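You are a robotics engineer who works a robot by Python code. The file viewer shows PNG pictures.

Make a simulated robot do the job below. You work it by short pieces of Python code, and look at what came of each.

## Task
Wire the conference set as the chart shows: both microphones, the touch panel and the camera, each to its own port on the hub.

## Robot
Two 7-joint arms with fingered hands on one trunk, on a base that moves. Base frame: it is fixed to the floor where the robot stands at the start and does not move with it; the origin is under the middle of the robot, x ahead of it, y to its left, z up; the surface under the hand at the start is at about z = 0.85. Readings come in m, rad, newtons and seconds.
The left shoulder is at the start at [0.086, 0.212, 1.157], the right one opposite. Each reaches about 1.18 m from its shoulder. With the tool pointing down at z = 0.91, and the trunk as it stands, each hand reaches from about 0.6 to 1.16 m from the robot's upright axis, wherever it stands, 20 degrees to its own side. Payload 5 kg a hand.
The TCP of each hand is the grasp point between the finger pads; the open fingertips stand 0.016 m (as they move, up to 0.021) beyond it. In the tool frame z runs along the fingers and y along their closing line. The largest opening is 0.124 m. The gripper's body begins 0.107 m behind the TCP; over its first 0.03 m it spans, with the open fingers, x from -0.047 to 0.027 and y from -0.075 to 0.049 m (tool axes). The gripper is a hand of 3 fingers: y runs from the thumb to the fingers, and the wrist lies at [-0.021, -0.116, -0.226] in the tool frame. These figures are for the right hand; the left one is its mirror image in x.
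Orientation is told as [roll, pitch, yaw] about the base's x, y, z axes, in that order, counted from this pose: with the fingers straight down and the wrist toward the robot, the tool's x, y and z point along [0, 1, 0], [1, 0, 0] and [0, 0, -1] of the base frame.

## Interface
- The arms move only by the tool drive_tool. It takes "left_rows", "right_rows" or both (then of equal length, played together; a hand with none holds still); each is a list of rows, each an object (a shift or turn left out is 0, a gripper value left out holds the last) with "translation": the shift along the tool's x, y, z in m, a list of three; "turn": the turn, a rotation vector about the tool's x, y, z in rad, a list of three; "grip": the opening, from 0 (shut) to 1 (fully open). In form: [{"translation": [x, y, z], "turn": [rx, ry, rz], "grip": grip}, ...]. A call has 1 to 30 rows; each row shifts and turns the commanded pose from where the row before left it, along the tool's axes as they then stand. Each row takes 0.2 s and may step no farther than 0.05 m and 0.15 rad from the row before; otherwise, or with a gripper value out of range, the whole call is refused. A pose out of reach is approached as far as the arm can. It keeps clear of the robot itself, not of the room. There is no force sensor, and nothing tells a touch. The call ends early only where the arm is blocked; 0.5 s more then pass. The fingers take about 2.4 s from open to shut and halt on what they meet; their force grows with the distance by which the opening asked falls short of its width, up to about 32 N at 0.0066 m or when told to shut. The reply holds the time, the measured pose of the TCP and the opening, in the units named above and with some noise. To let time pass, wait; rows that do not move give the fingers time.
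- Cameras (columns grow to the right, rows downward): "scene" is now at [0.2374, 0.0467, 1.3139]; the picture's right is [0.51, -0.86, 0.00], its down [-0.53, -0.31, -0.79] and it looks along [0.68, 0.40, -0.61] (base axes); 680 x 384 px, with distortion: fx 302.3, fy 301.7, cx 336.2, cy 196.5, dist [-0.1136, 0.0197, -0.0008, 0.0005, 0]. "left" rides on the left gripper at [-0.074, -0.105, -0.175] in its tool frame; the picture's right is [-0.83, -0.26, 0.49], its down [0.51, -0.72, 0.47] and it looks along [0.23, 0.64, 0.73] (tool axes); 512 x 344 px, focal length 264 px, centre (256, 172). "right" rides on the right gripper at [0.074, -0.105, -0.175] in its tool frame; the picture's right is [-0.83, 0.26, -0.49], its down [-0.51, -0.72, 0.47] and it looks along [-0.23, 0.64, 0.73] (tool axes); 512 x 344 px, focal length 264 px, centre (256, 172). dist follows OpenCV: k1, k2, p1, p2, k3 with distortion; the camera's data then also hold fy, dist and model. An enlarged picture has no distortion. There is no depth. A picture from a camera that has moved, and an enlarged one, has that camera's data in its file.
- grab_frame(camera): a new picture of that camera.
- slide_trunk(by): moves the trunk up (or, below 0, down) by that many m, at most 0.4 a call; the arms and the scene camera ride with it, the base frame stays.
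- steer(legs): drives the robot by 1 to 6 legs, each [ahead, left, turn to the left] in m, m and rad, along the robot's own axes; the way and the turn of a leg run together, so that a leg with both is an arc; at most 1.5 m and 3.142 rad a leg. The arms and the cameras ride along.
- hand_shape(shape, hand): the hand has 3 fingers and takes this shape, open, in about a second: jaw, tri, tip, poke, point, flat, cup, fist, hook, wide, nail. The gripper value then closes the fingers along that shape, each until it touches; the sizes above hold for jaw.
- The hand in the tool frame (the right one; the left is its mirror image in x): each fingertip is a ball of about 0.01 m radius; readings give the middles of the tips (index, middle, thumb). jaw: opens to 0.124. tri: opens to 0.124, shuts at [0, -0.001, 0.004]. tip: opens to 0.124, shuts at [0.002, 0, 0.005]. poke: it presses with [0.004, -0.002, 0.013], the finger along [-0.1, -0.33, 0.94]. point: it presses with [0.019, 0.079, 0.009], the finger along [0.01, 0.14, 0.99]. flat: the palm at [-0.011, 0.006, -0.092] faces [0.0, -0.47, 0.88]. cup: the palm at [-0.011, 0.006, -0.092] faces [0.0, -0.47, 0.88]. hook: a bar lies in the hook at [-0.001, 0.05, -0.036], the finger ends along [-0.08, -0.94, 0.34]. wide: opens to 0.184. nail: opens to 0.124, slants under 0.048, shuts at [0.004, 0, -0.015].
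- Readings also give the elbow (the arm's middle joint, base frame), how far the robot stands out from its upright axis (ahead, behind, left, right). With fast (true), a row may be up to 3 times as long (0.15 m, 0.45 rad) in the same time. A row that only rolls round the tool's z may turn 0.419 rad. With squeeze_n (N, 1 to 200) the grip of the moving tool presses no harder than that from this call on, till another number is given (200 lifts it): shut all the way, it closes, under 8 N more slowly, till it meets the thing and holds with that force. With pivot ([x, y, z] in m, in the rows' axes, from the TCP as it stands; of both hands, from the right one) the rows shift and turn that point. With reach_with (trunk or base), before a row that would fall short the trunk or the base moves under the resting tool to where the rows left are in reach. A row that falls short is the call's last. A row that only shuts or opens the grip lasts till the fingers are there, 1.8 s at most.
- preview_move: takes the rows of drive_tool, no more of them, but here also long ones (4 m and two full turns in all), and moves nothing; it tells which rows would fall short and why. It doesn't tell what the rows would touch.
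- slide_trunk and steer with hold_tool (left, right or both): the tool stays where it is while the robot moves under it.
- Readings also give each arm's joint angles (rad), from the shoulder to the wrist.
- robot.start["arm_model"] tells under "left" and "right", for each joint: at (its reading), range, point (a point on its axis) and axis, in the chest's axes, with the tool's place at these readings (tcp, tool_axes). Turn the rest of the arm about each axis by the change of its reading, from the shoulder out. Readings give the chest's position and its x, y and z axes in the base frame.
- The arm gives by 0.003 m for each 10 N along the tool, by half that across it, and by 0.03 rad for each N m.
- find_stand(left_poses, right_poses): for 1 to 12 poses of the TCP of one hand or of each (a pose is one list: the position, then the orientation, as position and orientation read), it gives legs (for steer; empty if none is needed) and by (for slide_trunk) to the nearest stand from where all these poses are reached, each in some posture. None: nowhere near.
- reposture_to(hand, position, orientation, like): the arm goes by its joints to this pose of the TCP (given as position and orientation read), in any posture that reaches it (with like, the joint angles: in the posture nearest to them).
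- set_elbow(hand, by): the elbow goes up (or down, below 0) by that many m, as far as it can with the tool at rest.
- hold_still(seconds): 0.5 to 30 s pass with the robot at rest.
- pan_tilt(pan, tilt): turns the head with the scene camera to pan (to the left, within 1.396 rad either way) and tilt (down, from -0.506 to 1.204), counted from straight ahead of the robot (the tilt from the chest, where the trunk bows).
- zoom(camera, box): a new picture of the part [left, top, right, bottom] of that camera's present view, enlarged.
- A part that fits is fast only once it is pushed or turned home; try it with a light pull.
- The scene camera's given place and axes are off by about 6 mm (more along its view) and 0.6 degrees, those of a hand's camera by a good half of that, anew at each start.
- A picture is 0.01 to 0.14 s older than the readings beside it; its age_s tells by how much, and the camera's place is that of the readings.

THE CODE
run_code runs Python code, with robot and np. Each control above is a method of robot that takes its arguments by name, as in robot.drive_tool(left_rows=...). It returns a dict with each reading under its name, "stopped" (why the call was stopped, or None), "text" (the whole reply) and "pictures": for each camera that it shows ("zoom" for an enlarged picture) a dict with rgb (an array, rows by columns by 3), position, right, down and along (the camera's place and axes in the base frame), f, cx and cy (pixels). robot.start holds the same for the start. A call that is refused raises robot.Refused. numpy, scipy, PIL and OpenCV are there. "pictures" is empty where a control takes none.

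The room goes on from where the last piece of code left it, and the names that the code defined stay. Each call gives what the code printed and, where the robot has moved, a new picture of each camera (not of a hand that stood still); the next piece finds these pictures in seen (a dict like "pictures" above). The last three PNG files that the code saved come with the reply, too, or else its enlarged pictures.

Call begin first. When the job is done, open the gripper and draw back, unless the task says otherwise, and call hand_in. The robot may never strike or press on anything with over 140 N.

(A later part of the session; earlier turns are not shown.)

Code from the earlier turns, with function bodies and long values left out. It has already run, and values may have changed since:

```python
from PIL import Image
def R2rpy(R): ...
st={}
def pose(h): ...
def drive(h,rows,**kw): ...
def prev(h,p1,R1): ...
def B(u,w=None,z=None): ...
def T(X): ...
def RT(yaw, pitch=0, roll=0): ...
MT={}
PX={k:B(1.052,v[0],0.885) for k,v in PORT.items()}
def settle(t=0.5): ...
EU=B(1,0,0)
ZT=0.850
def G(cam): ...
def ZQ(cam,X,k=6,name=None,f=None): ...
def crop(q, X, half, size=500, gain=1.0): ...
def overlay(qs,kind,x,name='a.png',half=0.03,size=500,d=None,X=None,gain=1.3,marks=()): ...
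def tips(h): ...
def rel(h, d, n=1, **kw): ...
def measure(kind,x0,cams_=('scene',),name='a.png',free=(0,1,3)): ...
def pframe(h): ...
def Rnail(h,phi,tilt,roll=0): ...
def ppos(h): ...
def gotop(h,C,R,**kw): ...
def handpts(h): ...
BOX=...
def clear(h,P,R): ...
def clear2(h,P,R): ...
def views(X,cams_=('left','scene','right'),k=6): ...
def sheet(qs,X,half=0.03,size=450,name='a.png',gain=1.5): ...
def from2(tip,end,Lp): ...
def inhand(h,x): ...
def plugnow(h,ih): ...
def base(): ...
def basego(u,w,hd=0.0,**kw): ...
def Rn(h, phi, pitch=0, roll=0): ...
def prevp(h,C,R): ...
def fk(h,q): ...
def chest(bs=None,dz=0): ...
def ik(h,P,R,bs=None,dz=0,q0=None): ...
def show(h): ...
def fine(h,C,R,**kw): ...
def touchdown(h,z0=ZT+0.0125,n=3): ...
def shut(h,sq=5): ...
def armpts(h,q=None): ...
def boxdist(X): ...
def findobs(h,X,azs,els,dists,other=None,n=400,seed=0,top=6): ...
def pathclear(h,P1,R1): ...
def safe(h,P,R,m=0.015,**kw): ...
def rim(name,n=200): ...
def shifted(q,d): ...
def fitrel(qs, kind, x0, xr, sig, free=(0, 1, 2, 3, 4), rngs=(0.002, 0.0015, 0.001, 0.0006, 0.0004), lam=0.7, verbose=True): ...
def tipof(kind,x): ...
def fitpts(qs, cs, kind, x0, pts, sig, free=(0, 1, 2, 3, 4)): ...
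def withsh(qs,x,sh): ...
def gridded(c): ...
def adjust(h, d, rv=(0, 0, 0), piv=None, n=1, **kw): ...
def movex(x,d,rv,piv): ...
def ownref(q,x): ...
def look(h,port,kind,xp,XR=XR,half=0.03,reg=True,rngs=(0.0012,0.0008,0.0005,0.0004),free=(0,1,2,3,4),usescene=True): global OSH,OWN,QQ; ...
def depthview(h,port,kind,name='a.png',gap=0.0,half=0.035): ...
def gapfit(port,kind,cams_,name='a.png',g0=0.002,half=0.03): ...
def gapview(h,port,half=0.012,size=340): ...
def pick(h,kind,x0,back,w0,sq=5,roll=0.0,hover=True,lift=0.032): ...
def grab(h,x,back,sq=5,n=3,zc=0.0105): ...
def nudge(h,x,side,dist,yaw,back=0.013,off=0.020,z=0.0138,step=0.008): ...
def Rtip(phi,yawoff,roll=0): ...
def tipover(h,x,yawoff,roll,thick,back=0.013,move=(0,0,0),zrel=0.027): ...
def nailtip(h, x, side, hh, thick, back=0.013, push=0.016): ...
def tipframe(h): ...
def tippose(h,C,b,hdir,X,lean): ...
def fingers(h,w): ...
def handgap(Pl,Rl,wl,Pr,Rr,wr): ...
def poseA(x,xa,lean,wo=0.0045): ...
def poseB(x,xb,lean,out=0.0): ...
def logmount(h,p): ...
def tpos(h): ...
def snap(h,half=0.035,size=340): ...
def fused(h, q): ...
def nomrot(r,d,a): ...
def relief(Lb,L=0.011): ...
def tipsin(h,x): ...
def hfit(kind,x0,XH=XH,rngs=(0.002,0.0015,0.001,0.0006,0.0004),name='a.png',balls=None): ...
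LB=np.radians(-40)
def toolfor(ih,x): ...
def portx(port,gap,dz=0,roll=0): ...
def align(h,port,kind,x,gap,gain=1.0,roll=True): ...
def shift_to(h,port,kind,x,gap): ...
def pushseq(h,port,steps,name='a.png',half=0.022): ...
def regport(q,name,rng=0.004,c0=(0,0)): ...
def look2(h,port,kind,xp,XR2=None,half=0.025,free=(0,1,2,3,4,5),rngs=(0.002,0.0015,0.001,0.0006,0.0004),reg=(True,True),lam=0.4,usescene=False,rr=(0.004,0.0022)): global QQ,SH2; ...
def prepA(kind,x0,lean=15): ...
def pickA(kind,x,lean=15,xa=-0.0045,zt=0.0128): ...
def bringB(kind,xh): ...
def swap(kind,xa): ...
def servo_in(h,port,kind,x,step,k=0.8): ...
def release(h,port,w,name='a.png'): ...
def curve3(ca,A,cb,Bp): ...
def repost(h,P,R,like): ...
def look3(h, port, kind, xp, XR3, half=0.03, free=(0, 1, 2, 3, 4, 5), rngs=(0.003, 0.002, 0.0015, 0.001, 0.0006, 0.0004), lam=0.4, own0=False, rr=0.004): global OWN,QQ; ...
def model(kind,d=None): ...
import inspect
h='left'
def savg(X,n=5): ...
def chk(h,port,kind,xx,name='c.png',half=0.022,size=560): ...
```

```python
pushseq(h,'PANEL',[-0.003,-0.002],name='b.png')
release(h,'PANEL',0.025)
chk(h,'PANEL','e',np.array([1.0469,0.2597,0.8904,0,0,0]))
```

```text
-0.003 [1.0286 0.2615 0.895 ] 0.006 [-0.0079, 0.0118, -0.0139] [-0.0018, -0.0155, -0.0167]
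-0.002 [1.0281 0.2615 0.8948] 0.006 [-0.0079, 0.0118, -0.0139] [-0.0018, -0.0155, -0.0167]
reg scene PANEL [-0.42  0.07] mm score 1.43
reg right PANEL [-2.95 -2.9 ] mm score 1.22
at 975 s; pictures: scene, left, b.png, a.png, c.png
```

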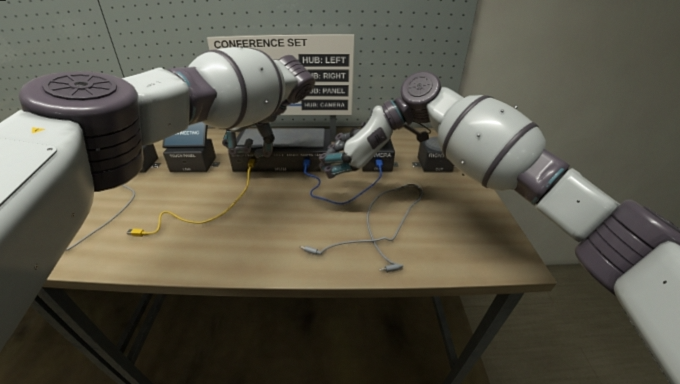

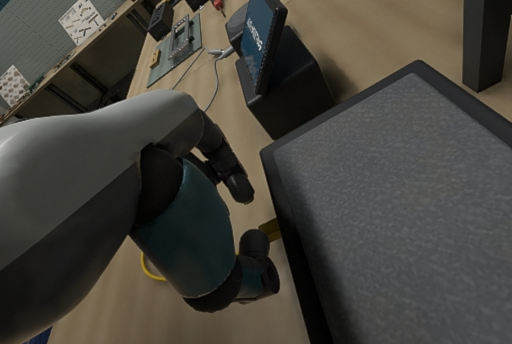

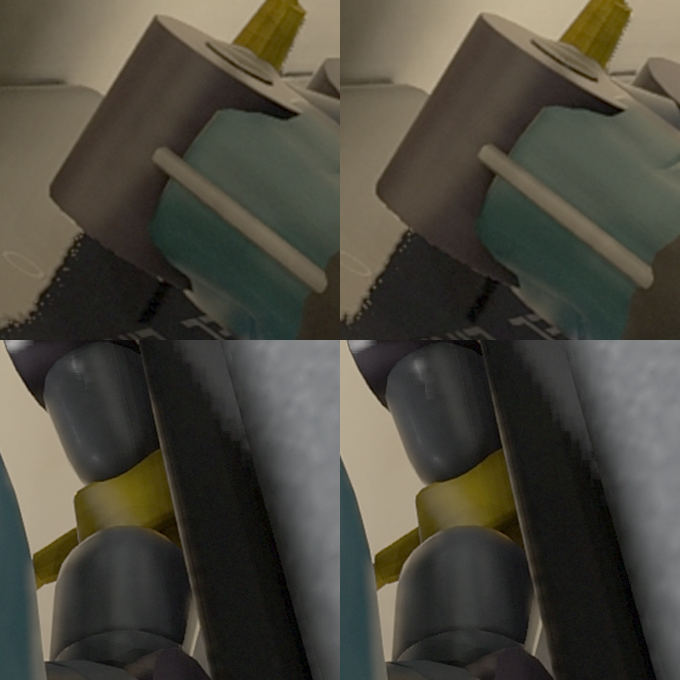

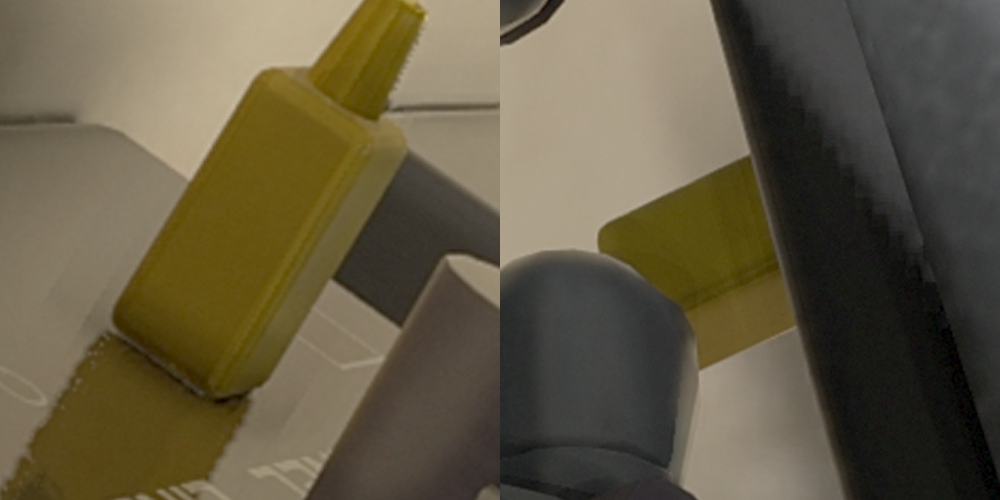

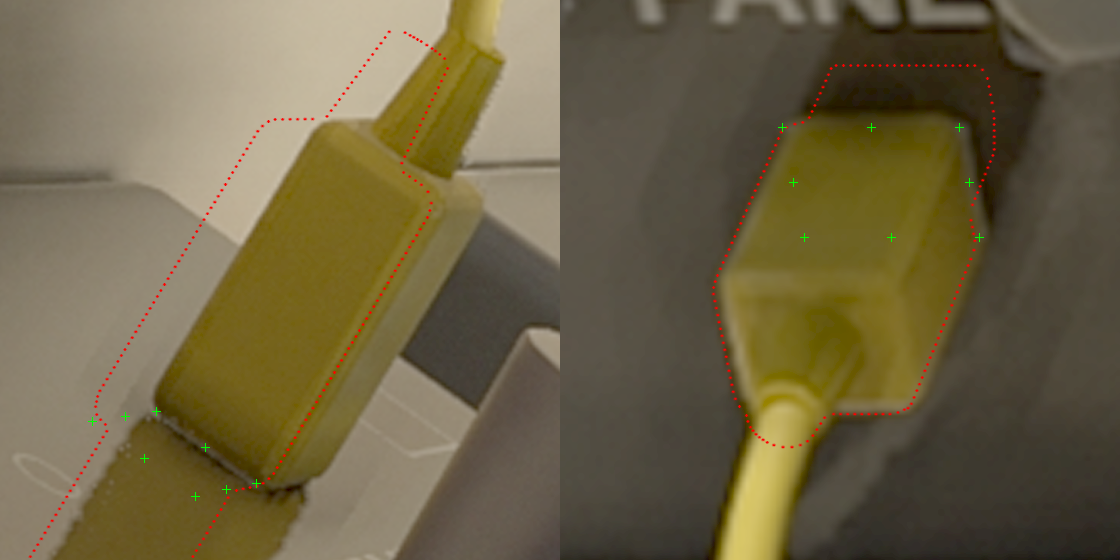

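```python
rel('left',[-0.04,0,0.09],3)
rel('right',[-0.05,-0.04,0.08],3)
show('left'); show('right')
```

```text
left pinch [0.9889 0.2607 1.0133] w 0.0275 q [2.384, 0.333, -1.962, 1.045, 1.372, -1.901, 2.22] elbow [0.601 0.361 1.265]
right pinch [ 0.8867 -0.0042  1.0443] w 0.0273 q [1.841, 0.649, -1.044, 1.48, 2.122, -1.257, -2.515] elbow [ 0.531 -0.451  1.064]
at 977 s; pictures: scene, right, left
```

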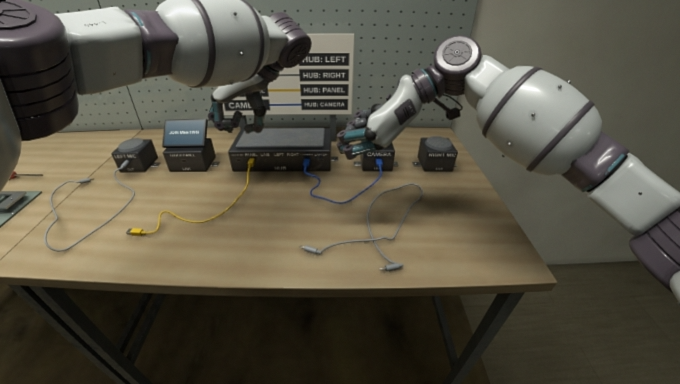

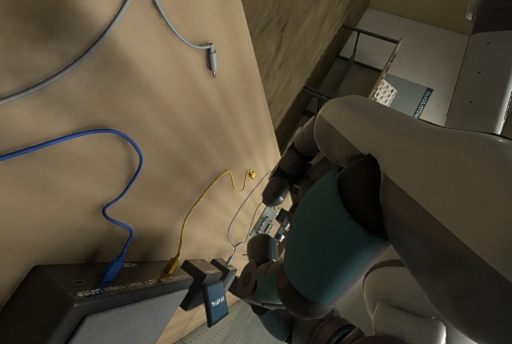

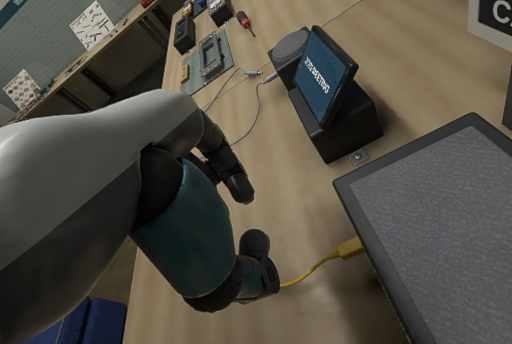

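```python
X=B(0.80,0.495,ZT+0.007)
ims=[crop(ZQ('scene',X,6),X,0.05,500,1.3)['rgb'],crop(ZQ('right',X,6),X,0.05,500,1.3)['rgb']]
Image.fromarray(np.hstack(ims)).save('b.png')
X=PX['TP']+B(0,0,0.03)
Image.fromarray(np.hstack([crop(ZQ('scene',X,5),X,0.09,500,1.6)['rgb'],crop(ZQ('right',X,5),X,0.09,500,1.6)['rgb'],crop(ZQ('left',X,2),X,0.09,500,1.6)['rgb']])).save('c.png')
print(BOX if 'BOX' in globals() else None, LB)
```

```text
[((1.047, 0.038, 0.85), (1.2, 0.327, 0.93)), ((1.047, 0.595, 0.85), (1.14, 0.69, 0.935)), ((1.047, -0.325, 0.85), (1.14, -0.232, 0.935)), ((1.04, 0.395, 0.85), (1.15, 0.53, 1.01)), ((1.04, -0.145, 0.85), (1.14, -0.052, 1.0)), ((1.19, -0.04, 0.85), (1.3, 0.42, 1.25)), ((0.64, -0.42, 0.5), (1.4, 2, 0.85)), ((1.33, -2, 0.5), (1.5, 2, 2))] -0.6981317007977318
at 977 s; pictures: b.png, c.png
```

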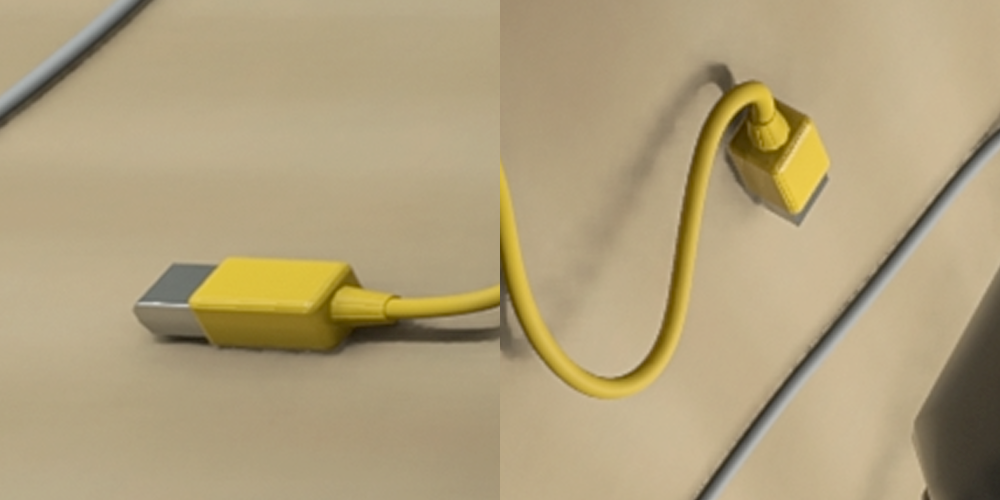

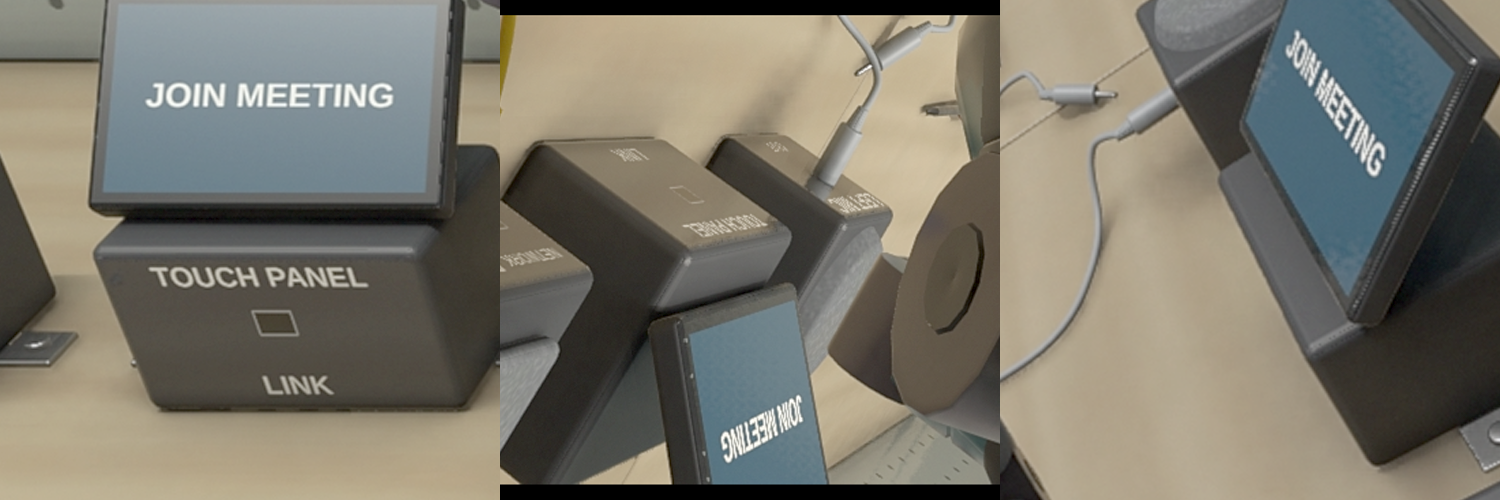

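```python
X=B(0.80,0.495,ZT+0.007)
Q=[ZQ('scene',X,6),fused('right',ZQ('right',X,6))]
c=crop(Q[0],X,0.05,500); 
for r0 in (0,-0.5,0.5):
    x0=np.array([0.790,0.512,ZT+0.007,np.pi/2,0,r0])
    x,QQ=fitrel(Q,'e',x0,[[(-1,1)],[(-1,1)]],[0.0002,0.002],free=(0,1,2,3,4,5),rngs=(0.006,0.004,0.003,0.002,0.001,0.0006,0.0004),lam=0.15)
    overlay(QQ,'e',x,'o%d.png'%int(r0*2+1),half=0.035,size=400)
```

```text
fit [0.7866 0.5141 0.853 ] deg [105.4  -5.6  19.2] n [139, 36] inl [0.6, 0.69] shift mm [[-0.0, 0.01], [0.24, 0.26]]
fit [0.784  0.5084 0.8563] deg [ 95.4   1.7 -57.5] n [135, 58] inl [0.65, 0.62] shift mm [[0.01, 0.01], [0.79, -0.05]]
fit [0.7926 0.5125 0.85  ] deg [99.   1.9 39.7] n [142, 73] inl [0.7, 0.78] shift mm [[-0.03, -0.06], [-4.3, -5.84]]
at 977 s; pictures: o1.png, o0.png, o2.png
```

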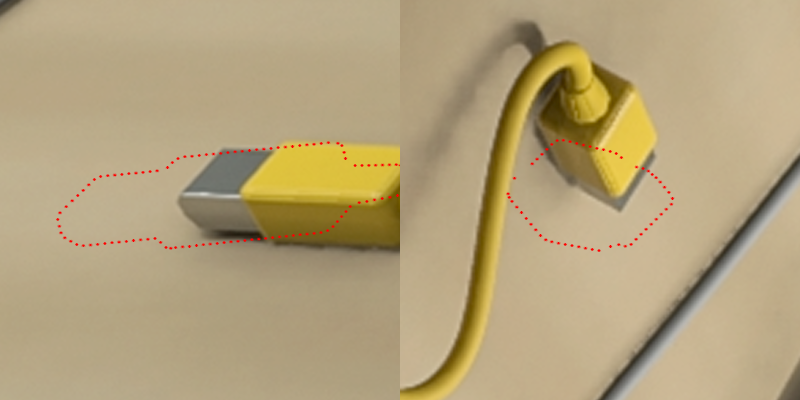

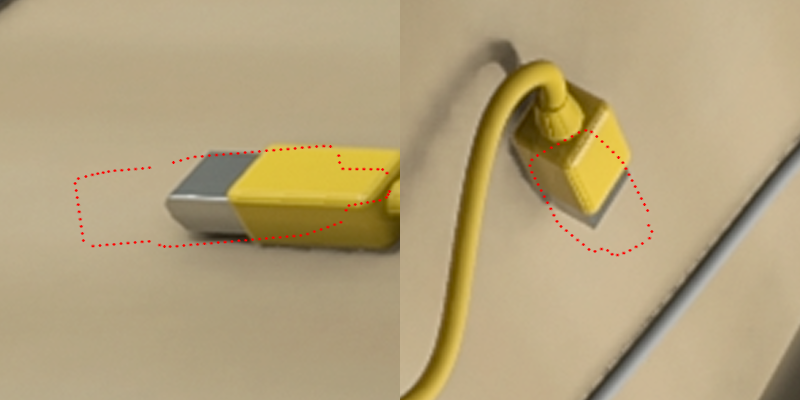

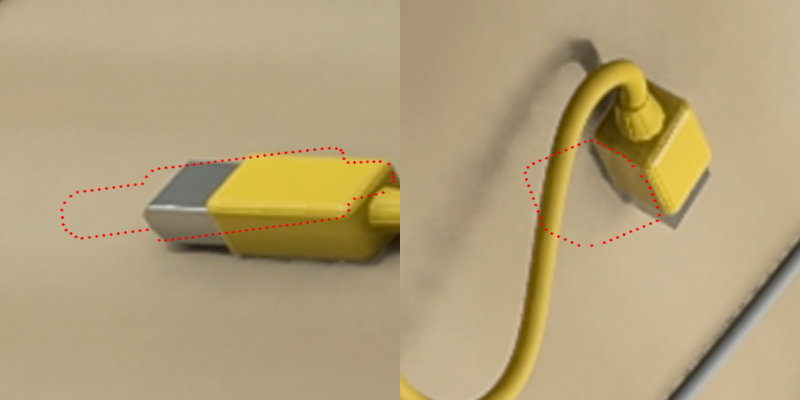

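```python
x0=np.array([0.792,0.495,ZT+0.0065,np.radians(82),0,0])
xy2,QQ=fitrel(Q,'e',x0,[[(-1,1)],[(-1,1)]],[0.0002,0.002],free=(0,1,2,3,4,5),rngs=(0.005,0.004,0.003,0.002,0.001,0.0006,0.0004),lam=0.15)
overlay(QQ,'e',xy2,'a.png',half=0.035,size=500)
```

```text
fit [0.7948 0.502  0.8478] deg [85.2  1.7 -0.9] n [245, 82] inl [0.94, 0.82] shift mm [[-0.01, 0.03], [1.42, 1.17]]
at 977 s; pictures: a.png
```

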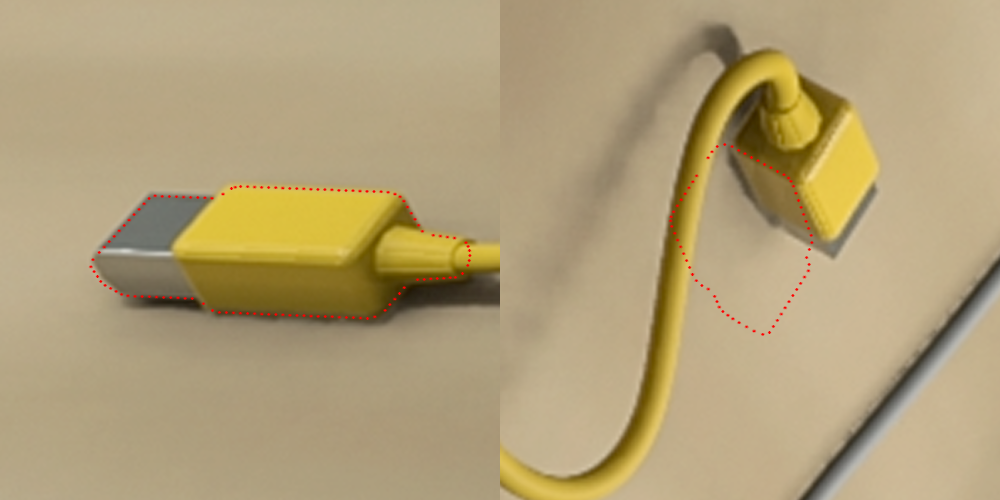

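```python
xy2=measure('e',np.array([0.783,0.494,ZT+0.00625,np.radians(85),0,0]),('scene',),name=None); print(xy2)
for h_,P_,R_ in (('right',B(0.78,-0.28,1.10),RT(0)),('left',B(0.76,0.50,1.12),RT(0.5))):
    print(h_,pathclear(h_,P_,R_),prev(h_,P_,R_))
safe('right',B(0.78,-0.28,1.10),RT(0)); safe('left',B(0.76,0.50,1.12),RT(0.5))
show('left'); show('right')
```

```text
fit [0.7859 0.493  0.8562] deg [86.3  0.   0. ] n [137] inl [0.85] 
[0.7859 0.493  0.8562 1.5066 0.     0.    ]
right (np.float64(0.126), np.float64(0.127)) every row is in reach
right fingertips at the last pose, as now bent (base frame): [[0.849, -0.015, 1.12], [0.827, -0.04, 1.163], [0.802, -0.032, 1.123]]
left (np.float64(0.069), np.float64(0.127)) every row is in reach
left fingertips at the last pose, as now bent (base frame): [[0.593, 0.72, 1.136], [0.561, 0.712, 1.179], [0.558, 0.687, 1.138]]
left pinch [0.763  0.4924 1.1395] w 0.0275 q [2.615, 1.312, -1.712, 1.946, 1.223, -1.534, 1.091] elbow [0.291 0.691 1.227]
right pinch [ 0.7804 -0.2738  1.1241] w 0.0273 q [2.122, 1.121, -1.166, 2.005, 1.237, -1.508, 0.833] elbow [ 0.382 -0.602  1.17 ]
at 986 s; pictures: scene, right, left, 1968_zoom.png
```

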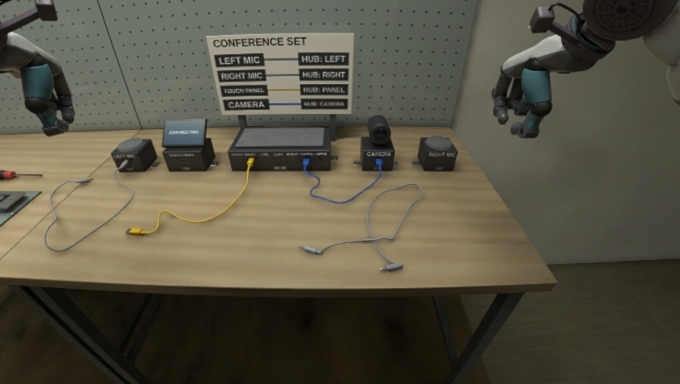

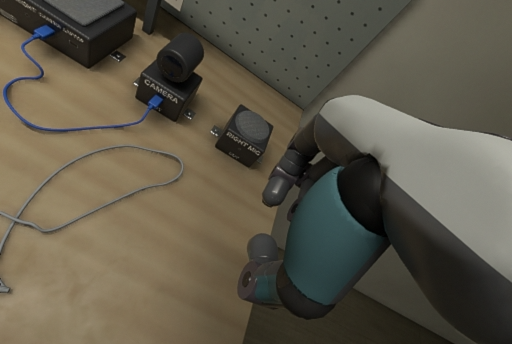

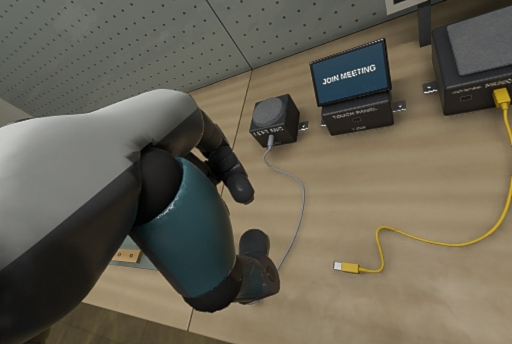

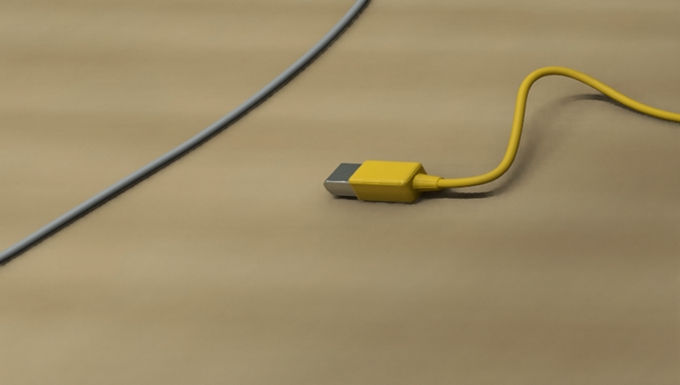

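```python
basego(0.063,0.72)
h='right'
xy2=measure('e',xy2,('scene',),name=None)
x=pick(h,'e',xy2,0.0195,0.024); print(x)
```

```text
base [0.0622 0.7257 0.003 ]
fit [0.7863 0.4932 0.8562] deg [86.9  0.   0. ] n [144] inl [0.95] 
right pinch [0.7813 0.4582 0.9296] w 0.0258 q [1.852, 1.122, -1.311, 2.122, 0.84, -1.321, 1.145] elbow [0.381 0.098 1.104]
fit [0.7861 0.4935 0.8562] deg [86.7  0.   0. ] n [158] inl [0.95] 
[0.7861 0.4935 0.8562 1.5136 0.     0.    ]
at 995 s; pictures: scene, right, left, a.png
```

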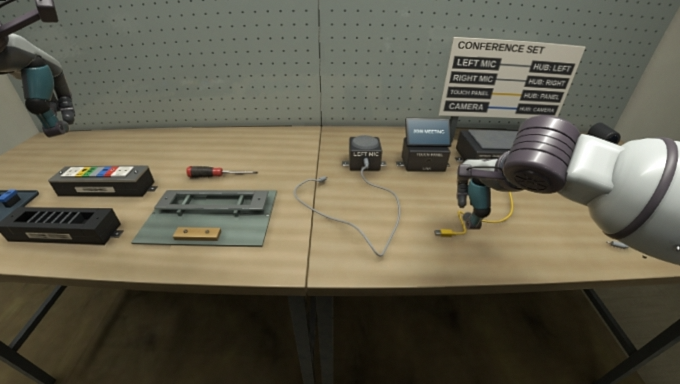

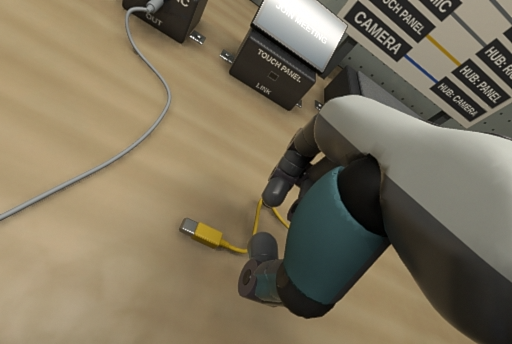

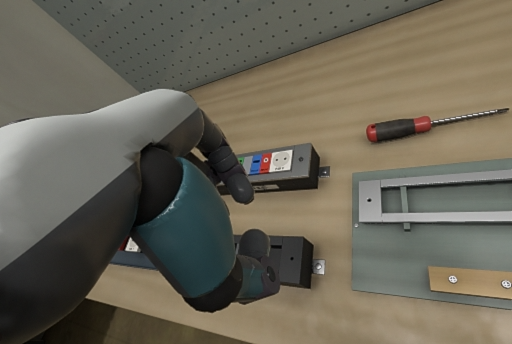

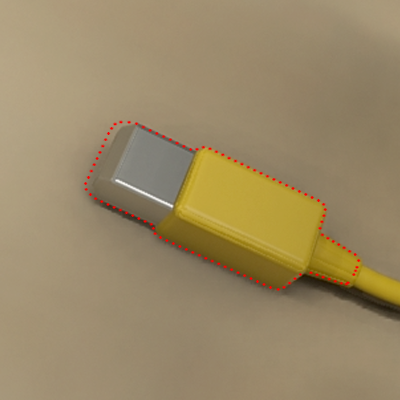

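```python
grab(h,x,0.0195)
```

```text
aim [0.785  0.4741 0.8605] [0.7852 0.4743 0.8729]
down [0.0121 0.0117 0.0108 0.011 ]
shut [0.0111, 0.0089, 0.0089, 0.0089] [[0.0064, 0.0125, -0.0149], [-0.0125, -0.0037, -0.0684], [0.0027, -0.0177, -0.0173]] 0.0095
0.0091
0.0076 [[0.0058, 0.0119, -0.0139], [-0.013, -0.0034, -0.0715], [0.003, -0.0171, -0.0172]]
at 1011 s; pictures: scene, right, a.png
```

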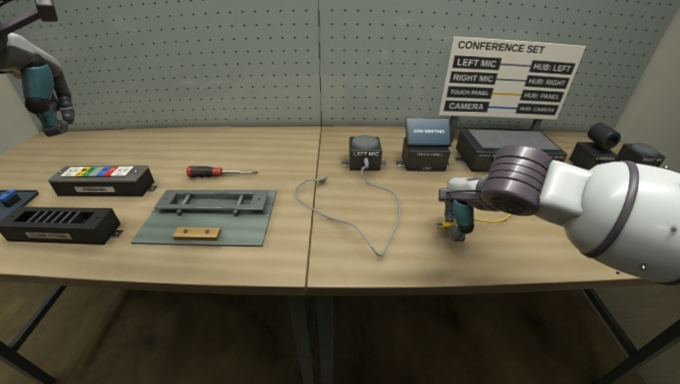

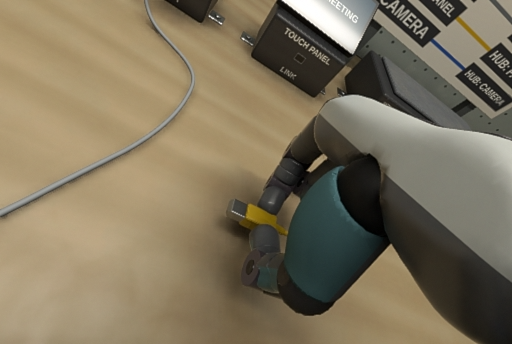

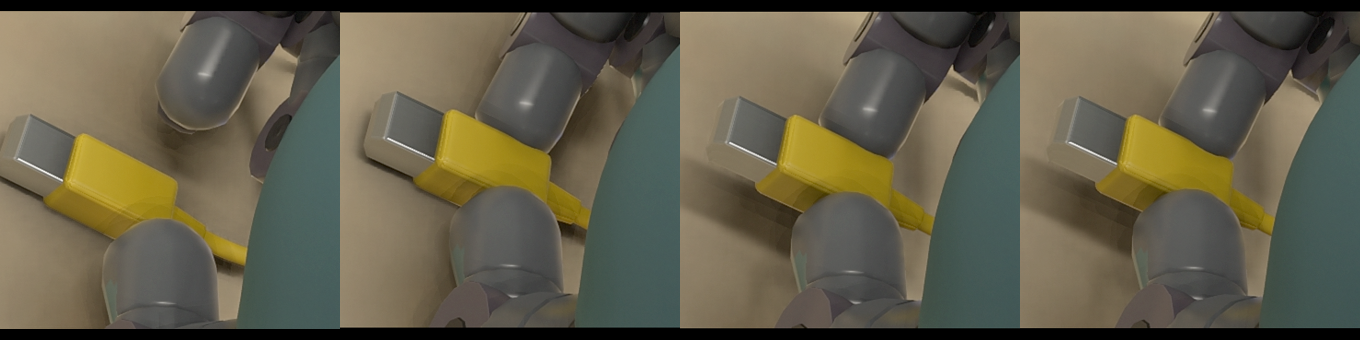

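```python
f=G('scene'); qs=ZQ('scene',B(1.06,0.462,0.95),5); qr=fused('right',ZQ('right',B(1.06,0.462,0.93),2))
pts=[B(u,0.462+s*0.06,z) for s in (1,-1) for u,z in ((1.06,0.935),(1.09,1.0))]
R0=Rn(h,0); C=PX['TP']+B(-0.10,0,0.015)
Pm=ppos(h)+B(0.05,0,0.02)
t=prevp(h,C,R0) if False else prev(h,C-R0@pframe(h)[3],R0); print(t)
gotop(h,Pm,Rn(h,0.9),step=0.02,astep=0.08); gotop(h,C,R0,step=0.02,astep=0.08); settle(); show(h)
Image.fromarray(np.hstack([snap(h)])).save('a.png')
```

```text
every row is in reach
right fingertips at the last pose, as now bent (base frame): [[0.618, 0.853, 0.895], [0.6, 0.837, 0.952], [0.589, 0.85, 0.897]]
right pinch [0.8995 0.6454 0.8899] w 0.0076 q [1.909, 0.559, -1.405, 1.717, 0.707, -1.616, 1.382] elbow [0.56  0.292 1.072]
at 1017 s; pictures: scene, right, a.png
```

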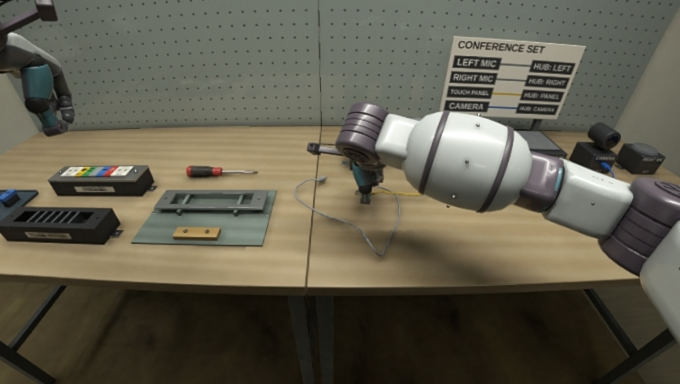

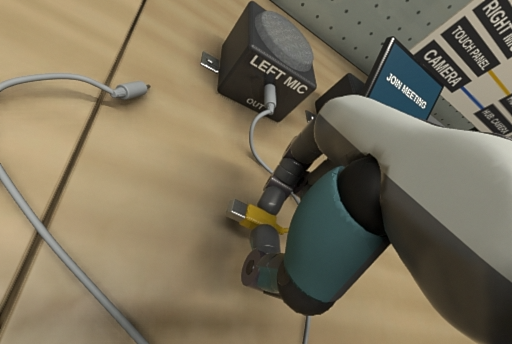

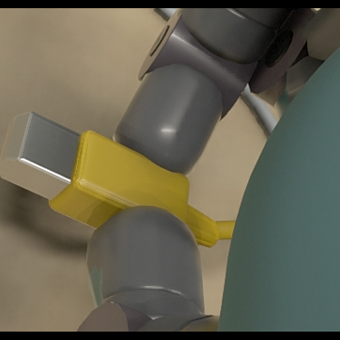

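```python
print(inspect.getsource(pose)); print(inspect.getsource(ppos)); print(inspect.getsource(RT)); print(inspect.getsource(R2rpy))
import re
names=set()
for k,v in list(globals().items()):
    if inspect.isfunction(v):
        def co(c):
            s=set(c.co_names)
            for a in c.co_consts:
                if inspect.iscode(a): s|=co(a)
            return s
        names|=co(v.__code__)
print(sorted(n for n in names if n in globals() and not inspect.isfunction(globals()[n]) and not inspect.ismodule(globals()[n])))
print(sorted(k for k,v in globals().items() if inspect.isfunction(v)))
```

```text
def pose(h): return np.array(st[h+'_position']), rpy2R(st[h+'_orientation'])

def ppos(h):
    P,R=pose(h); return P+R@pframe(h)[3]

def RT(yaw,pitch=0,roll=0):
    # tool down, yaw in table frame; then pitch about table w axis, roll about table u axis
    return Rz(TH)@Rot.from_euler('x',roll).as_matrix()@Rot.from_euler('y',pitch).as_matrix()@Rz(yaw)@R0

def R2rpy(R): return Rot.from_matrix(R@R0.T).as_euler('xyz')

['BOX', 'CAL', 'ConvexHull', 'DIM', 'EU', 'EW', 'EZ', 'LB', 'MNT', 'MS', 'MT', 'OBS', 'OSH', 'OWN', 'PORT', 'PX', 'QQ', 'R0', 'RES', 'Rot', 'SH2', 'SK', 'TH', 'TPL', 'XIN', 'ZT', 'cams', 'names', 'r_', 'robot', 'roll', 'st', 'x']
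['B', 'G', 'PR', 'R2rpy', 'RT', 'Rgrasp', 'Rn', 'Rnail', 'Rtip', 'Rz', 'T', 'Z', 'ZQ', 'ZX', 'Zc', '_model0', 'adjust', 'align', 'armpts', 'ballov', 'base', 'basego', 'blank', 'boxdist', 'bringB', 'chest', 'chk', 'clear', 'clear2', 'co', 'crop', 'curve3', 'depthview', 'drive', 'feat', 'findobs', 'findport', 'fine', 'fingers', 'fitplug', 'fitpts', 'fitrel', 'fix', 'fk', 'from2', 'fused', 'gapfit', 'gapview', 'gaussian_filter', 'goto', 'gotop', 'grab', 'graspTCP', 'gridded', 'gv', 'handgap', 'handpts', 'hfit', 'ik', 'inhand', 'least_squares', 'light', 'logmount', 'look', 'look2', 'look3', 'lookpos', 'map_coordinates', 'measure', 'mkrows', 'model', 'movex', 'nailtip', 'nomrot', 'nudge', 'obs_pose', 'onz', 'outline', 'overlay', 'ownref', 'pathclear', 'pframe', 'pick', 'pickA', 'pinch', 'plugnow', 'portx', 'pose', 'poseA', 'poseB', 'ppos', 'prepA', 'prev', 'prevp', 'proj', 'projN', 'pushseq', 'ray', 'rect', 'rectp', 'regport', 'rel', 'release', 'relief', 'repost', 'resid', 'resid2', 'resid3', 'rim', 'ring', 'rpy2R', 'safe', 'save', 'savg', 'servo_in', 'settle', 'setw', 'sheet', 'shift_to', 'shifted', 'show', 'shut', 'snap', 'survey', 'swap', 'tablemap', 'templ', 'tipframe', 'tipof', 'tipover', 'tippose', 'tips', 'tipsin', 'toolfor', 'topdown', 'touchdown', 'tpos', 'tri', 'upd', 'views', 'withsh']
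at 1017 s; pictures: none, as the robot has not moved
```

```python
R0=np.array([[0,1,0],[1,0,0],[0,0,-1.]])
show('right'); P_,R_=pose('right'); print(R_.round(3), Rn('right',np.radians(86.7)).round(3))
Rt=Rn('right',0); Ct=PX['TP']+B(-0.10,0,0.015)
print(pathclear('right',Ct-Rt@pframe('right')[3],Rt),prev('right',Ct-Rt@pframe('right')[3],Rt))
```

```text
right pinch [0.8965 0.6488 0.8896] w 0.0076 q [1.909, 0.559, -1.405, 1.717, 0.707, -1.616, 1.382] elbow [0.56  0.292 1.072]
[[ 0.002  1.     0.031]
 [ 0.997  0.001 -0.083]
 [-0.083  0.031 -0.996]] [[-0.199  0.978  0.057]
 [ 0.98   0.198  0.011]
 [ 0.     0.058 -0.998]]
(np.float64(-0.0), np.float64(0.358)) every row is in reach
right fingertips at the last pose, as now bent (base frame): [[0.766, 0.716, 0.906], [0.743, 0.728, 0.962], [0.756, 0.743, 0.907]]
at 1017 s; pictures: scene
```

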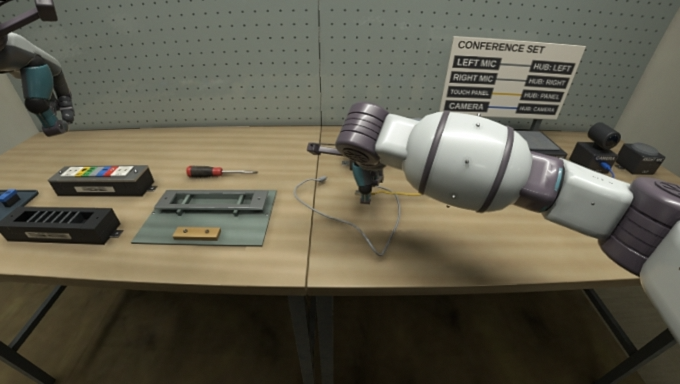

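```python
gotop(h,B(0.91,0.53,0.905),Rn(h,1.0),step=0.02,astep=0.08)
gotop(h,Ct,Rt,step=0.02,astep=0.08); settle(); show(h)
X=PX['PANEL']-0.012*EU
Image.fromarray(np.hstack([snap(h),crop(ZQ('scene',X,6),X,0.03,340,1.6)['rgb']])).save('a.png')
```

```text
right pinch [0.9486 0.4613 0.9053] w 0.0071 q [2.114, 0.504, -1.651, 1.25, 1.07, -1.97, 2.292] elbow [0.584 0.317 1.147]
at 1022 s; pictures: scene, right, a.png
```

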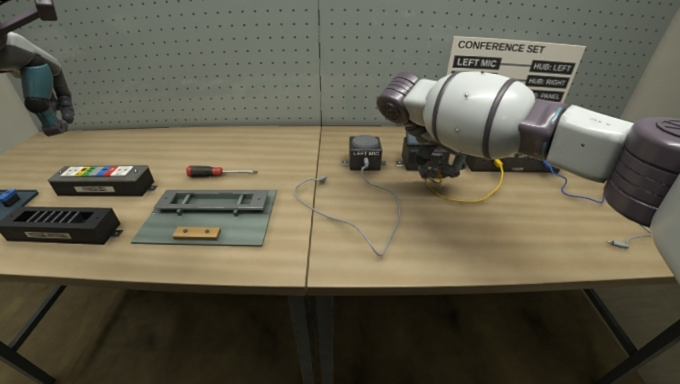

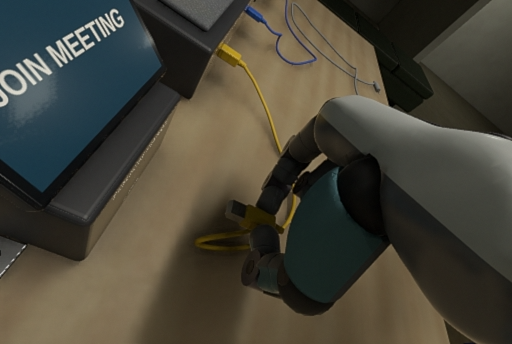

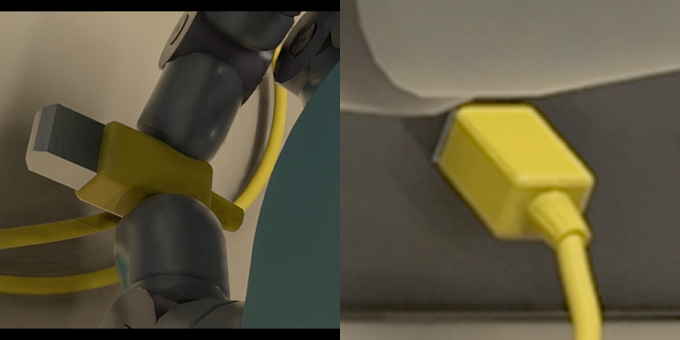

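```python
Cf=PX['TP']+B(-0.0195,0,0.004); Pf=Cf-Rt@pframe(h)[3]
print(prev(h,Pf,Rt))
obs=findobs('left',PX['TP']-0.012*EU,(101,110),(10,22),(0.26,0.36),other=(Pf,Rt),n=600)
print([pathclear('left',*o_) for o_ in obs])
```

```text
every row is in reach
right fingertips at the last pose, as now bent (base frame): [[0.842, 0.742, 0.892], [0.818, 0.754, 0.949], [0.831, 0.769, 0.894]]
[]
at 1022 s; pictures: scene
```

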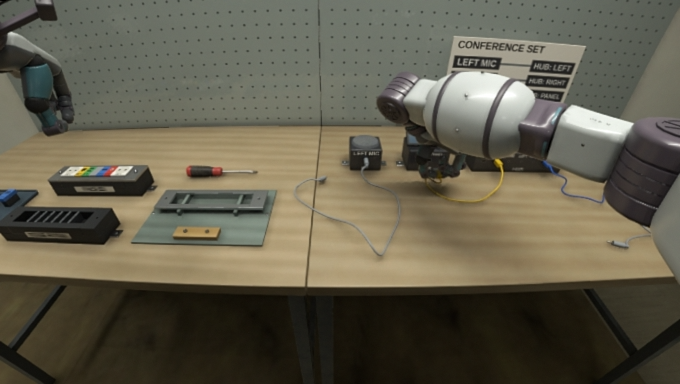

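```python
obs=findobs('left',PX['TP']-0.012*EU,(100,112),(10,24),(0.30,0.46),other=(Pf,Rt),n=2500)
print([pathclear('left',*o_) for o_ in obs])
```

```text
(np.float64(107.0), np.float64(16.0), 0.44, array([405.,  77.]), 0.75, np.float64(0.056), np.float64(0.072)) [1.095 0.754 0.981] [ 1.71  0.46 -0.92  1.16  1.77 -0.59 -1.19] 0.095
(np.float64(109.0), np.float64(17.0), 0.44, array([375.,  66.]), 0.67, np.float64(0.05), np.float64(0.071)) [1.081 0.756 0.968] [ 1.8   0.51 -1.11  1.21  1.7  -0.56 -1.01] 0.126
(np.float64(107.0), np.float64(13.0), 0.44, array([434.,  83.]), 0.94, np.float64(0.068), np.float64(0.07)) [1.093 0.757 0.997] [ 2.12  0.58 -1.79  1.2   0.6   0.32  0.49] 0.136
(np.float64(109.0), np.float64(17.0), 0.44, array([380.,  66.]), 0.44, np.float64(0.05), np.float64(0.093)) [1.074 0.767 0.941] [ 1.81  0.52 -1.14  1.18  1.71 -0.6  -0.8 ] 0.126
(np.float64(106.0), np.float64(17.0), 0.45, array([441., 248.]), 0.32, np.float64(0.052), np.float64(0.077)) [1.081 0.731 0.999] [ 2.11  0.49 -1.88  1.01  0.73  0.61  1.2 ] 0.097
(np.float64(110.0), np.float64(17.0), 0.45, array([435., 124.]), 0.65, np.float64(0.06), np.float64(0.073)) [1.076 0.756 0.987] [ 2.22  0.57 -1.94  1.23  0.66  0.3   0.81] 0.147
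[(np.float64(0.056), np.float64(0.112)), (np.float64(0.05), np.float64(0.102)), (np.float64(0.068), np.float64(0.112)), (np.float64(0.05), np.float64(0.126)), (np.float64(0.052), np.float64(0.127)), (np.float64(0.06), np.float64(0.117))]
at 1022 s; pictures: scene
```

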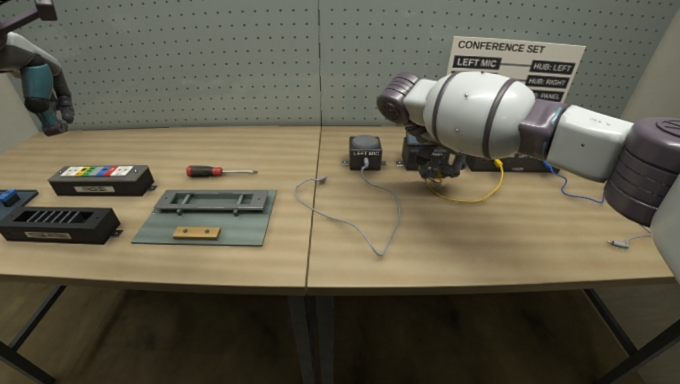

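```python
Cp_,Cr_=chest(None,0); p_,r_l,_=fk('left',np.array([1.841,0.649,-1.044,1.48,2.122,-1.257,-2.515])); Rob=Cr_@r_l
Pob=B(0.9367,0.686,0.968)-Rob@pframe('left')[3]
cam_=Pob+Rob@MT['left'][0]; d_=T(cam_-(PX['TP']-0.012*EU)); print(T(cam_),np.linalg.norm(d_),np.degrees(np.arctan2(d_[1],d_[0])),np.degrees(np.arcsin(d_[2]/np.linalg.norm(d_))))
print(clear('left',Pob,Rob),pathclear('left',Pob,Rob),prev('left',Pob,Rob),ik('left',Pob,Rob))
print(min(np.linalg.norm(Pob+Rob@a-(Pf+Rt@b))-r-r2 for a,r in handpts('left') for b,r2 in handpts('right')))
print([T(Pob+Rob@a).round(3) for a,r in handpts('left')])
```

```text
[0.9459 0.8848 1.0088] 0.4480417313497753 101.90198174865834 15.318088401396581
0.08361823791112427 (np.float64(0.084), np.float64(0.062)) left hand would fall short: row 11, 12 (row 11: joint 5, 7 at its end (1 is at the shoulder); short by 0.013 m and 0.07 rad; another posture of the arm reaches the last pose; with reach_with the robot looks for a place from which the rows are in reach)
left fingertips at the last pose, as now bent (base frame): [[0.668, 0.922, 0.959], [0.658, 0.955, 1.001], [0.699, 0.954, 0.976]] (array([ 2.1961,  0.5171, -1.8786,  1.2342,  2.8623, -0.9601,  3.002 ]), np.float64(6.571082937632333), array([[0.5769, 1.1463, 1.1754],
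       [0.9314, 0.9007, 1.0739]]))
0.07235348328968348
[array([0.947, 0.669, 0.963]), array([0.892, 0.681, 0.968]), array([0.96 , 0.715, 0.992]), array([0.88 , 0.725, 1.006]), array([0.921, 0.766, 1.032]), array([0.915, 0.821, 1.071]), array([0.924, 0.879, 1.113]), array([0.946, 0.885, 1.007])]
at 1022 s; pictures: scene
```

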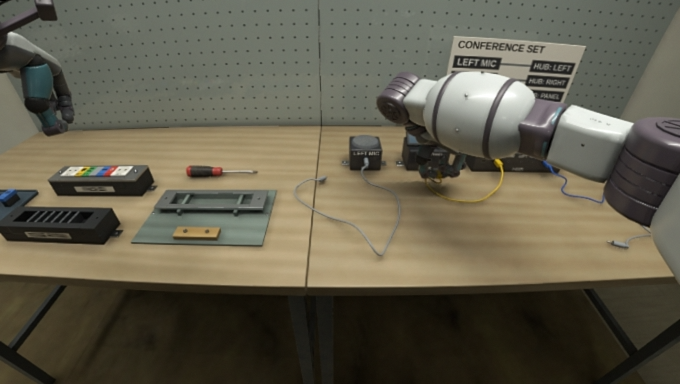

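```python
obs=findobs('left',PX['TP']-0.012*EU,(101,104),(14,22),(0.41,0.46),other=(Pf,Rt),n=600,top=3)
safe('left',*obs[0]); settle()
Cn=PX['TP']+B(-0.0195-0.014-0.012,0,0.004)
fine(h,Cn,Rt,step=0.015); settle(); show(h)
xc=np.r_[T(ppos(h))+[0.0195,0,-0.0035],0,0,0]
X=PX['TP']-0.02*EU
overlay([fused('left',ZQ('left',X,6)),ZQ('scene',X,6),fused(h,ZQ(h,X,4))],'e',xc,'a.png',half=0.035,size=450,X=X,gain=1.6,marks=list(rim('TP',8)))
```

```text
(np.float64(104.0), np.float64(16.0), 0.44, array([434., 102.]), 0.31, np.float64(0.05), np.float64(0.125)) [1.104 0.763 0.928] [ 1.71  0.39 -0.89  0.95  1.85 -0.7  -0.88] 0.084
(np.float64(104.0), np.float64(16.0), 0.44, array([404.,  65.]), 0.78, np.float64(0.059), np.float64(0.081)) [1.112 0.758 0.981] [ 1.72  0.41 -0.87  1.06  1.8  -0.66 -1.32] 0.093
(np.float64(104.0), np.float64(16.0), 0.45, array([442., 116.]), 0.75, np.float64(0.064), np.float64(0.081)) [1.108 0.754 0.995] [ 2.22  0.47 -1.99  1.02  0.58  0.52  0.87] 0.147
right pinch [1.0008 0.4626 0.8951] w 0.007 q [2.154, 0.372, -1.792, 0.983, 1.15, -1.838, 2.192] elbow [0.604 0.375 1.167]
at 1029 s; pictures: scene, right, left, a.png
```

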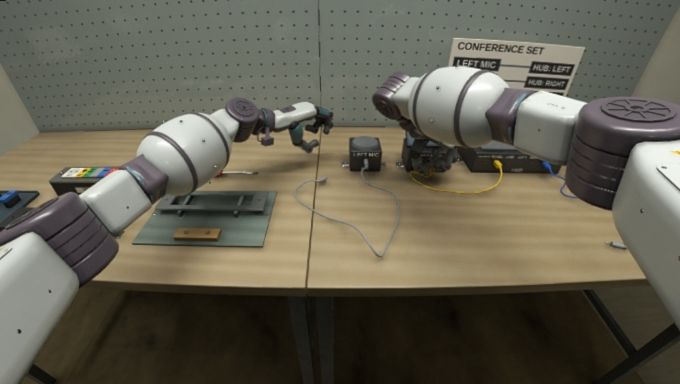

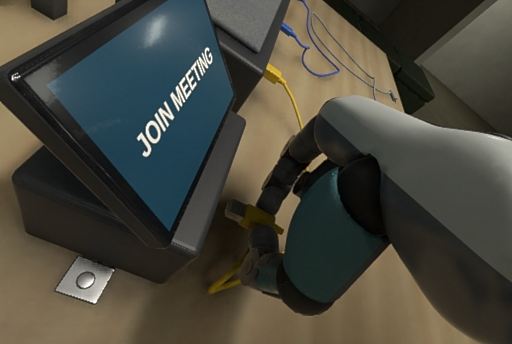

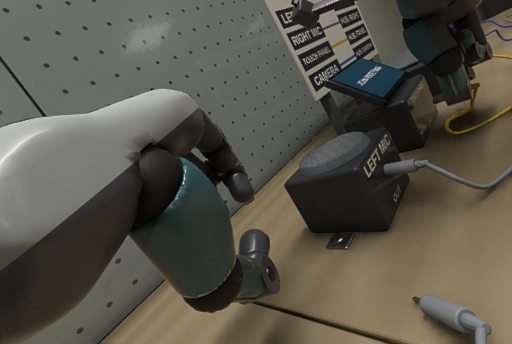

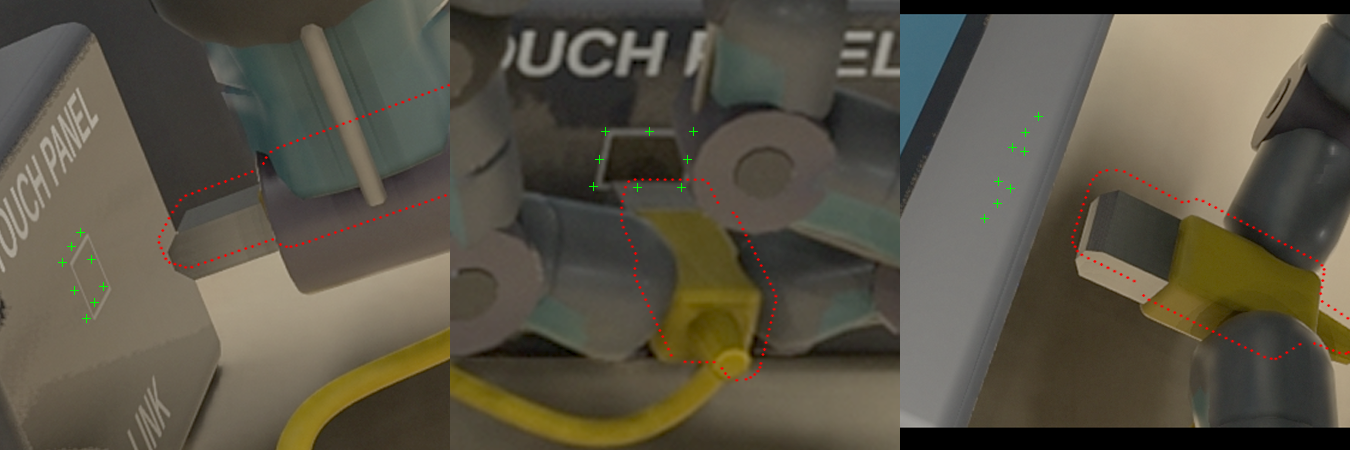

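```python
def look4(h,port,kind,xp,XR3,half=0.03,free=(0,1,2,3,4,5),rngs=(0.003,0.002,0.0015,0.001,0.0006,0.0004),lam=0.4,rr=(0.004,0.0015),reg=(True,True),so=0.003):
    global QQ,SH4
    o='left' if h=='right' else 'right'; X=PX[port]-0.02*EU
    Q_=[fused(o,ZQ(o,X,6)),savg(X,3)]
    SH4=[regport(q,port,rr[i]) if reg[i] else SH4[i] for i,q in enumerate(Q_)]
    Q_=[shifted(q,s) for q,s in zip(Q_,SH4)]+[fused(h,ZQ(h,X,4))]
    x,QQ=fitrel(Q_,kind,xp,XR3,[0.00005,0.00005,so],free=free,rngs=rngs,lam=lam)
    print('tip-port mm',(T(tipof(kind,x)-PX[port])*1000).round(2),'gap',round((T(PX[port])[0]-x[0])*1000,2),'w',st[h+'_grip_width'],'pinch-plug',((T(ppos(h))-x[:3])*1000).round(1))
    overlay(QQ,kind,x,'a.png',half=half,size=500,X=X,gain=1.6,marks=list(rim(port,8)))
    return x
XE4=[[(0.001,1)],[(-1,-0.025),(0.006,1)],[(-0.012,1)]]
xc[1]+=0.0015
xc=look4(h,'TP','e',xc,XE4)
```

```text
reg left TP [1.22 0.3 ] mm score 5.46
reg scene TP [ 0.47 -0.12] mm score 3.94
fit [1.0199 0.4659 0.8914] deg [2.3 1.4 1. ] n [99, 79, 155] inl [0.98, 0.86, 0.83] shift mm [[0.04, 0.04], [0.0, -0.05], [1.02, 0.07]]
tip-port mm [-13.17   4.57   0.64] gap 27.16 w 0.007 pinch-plug [-19.1  -3.3   3.7]
at 1029 s; pictures: a.png
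```

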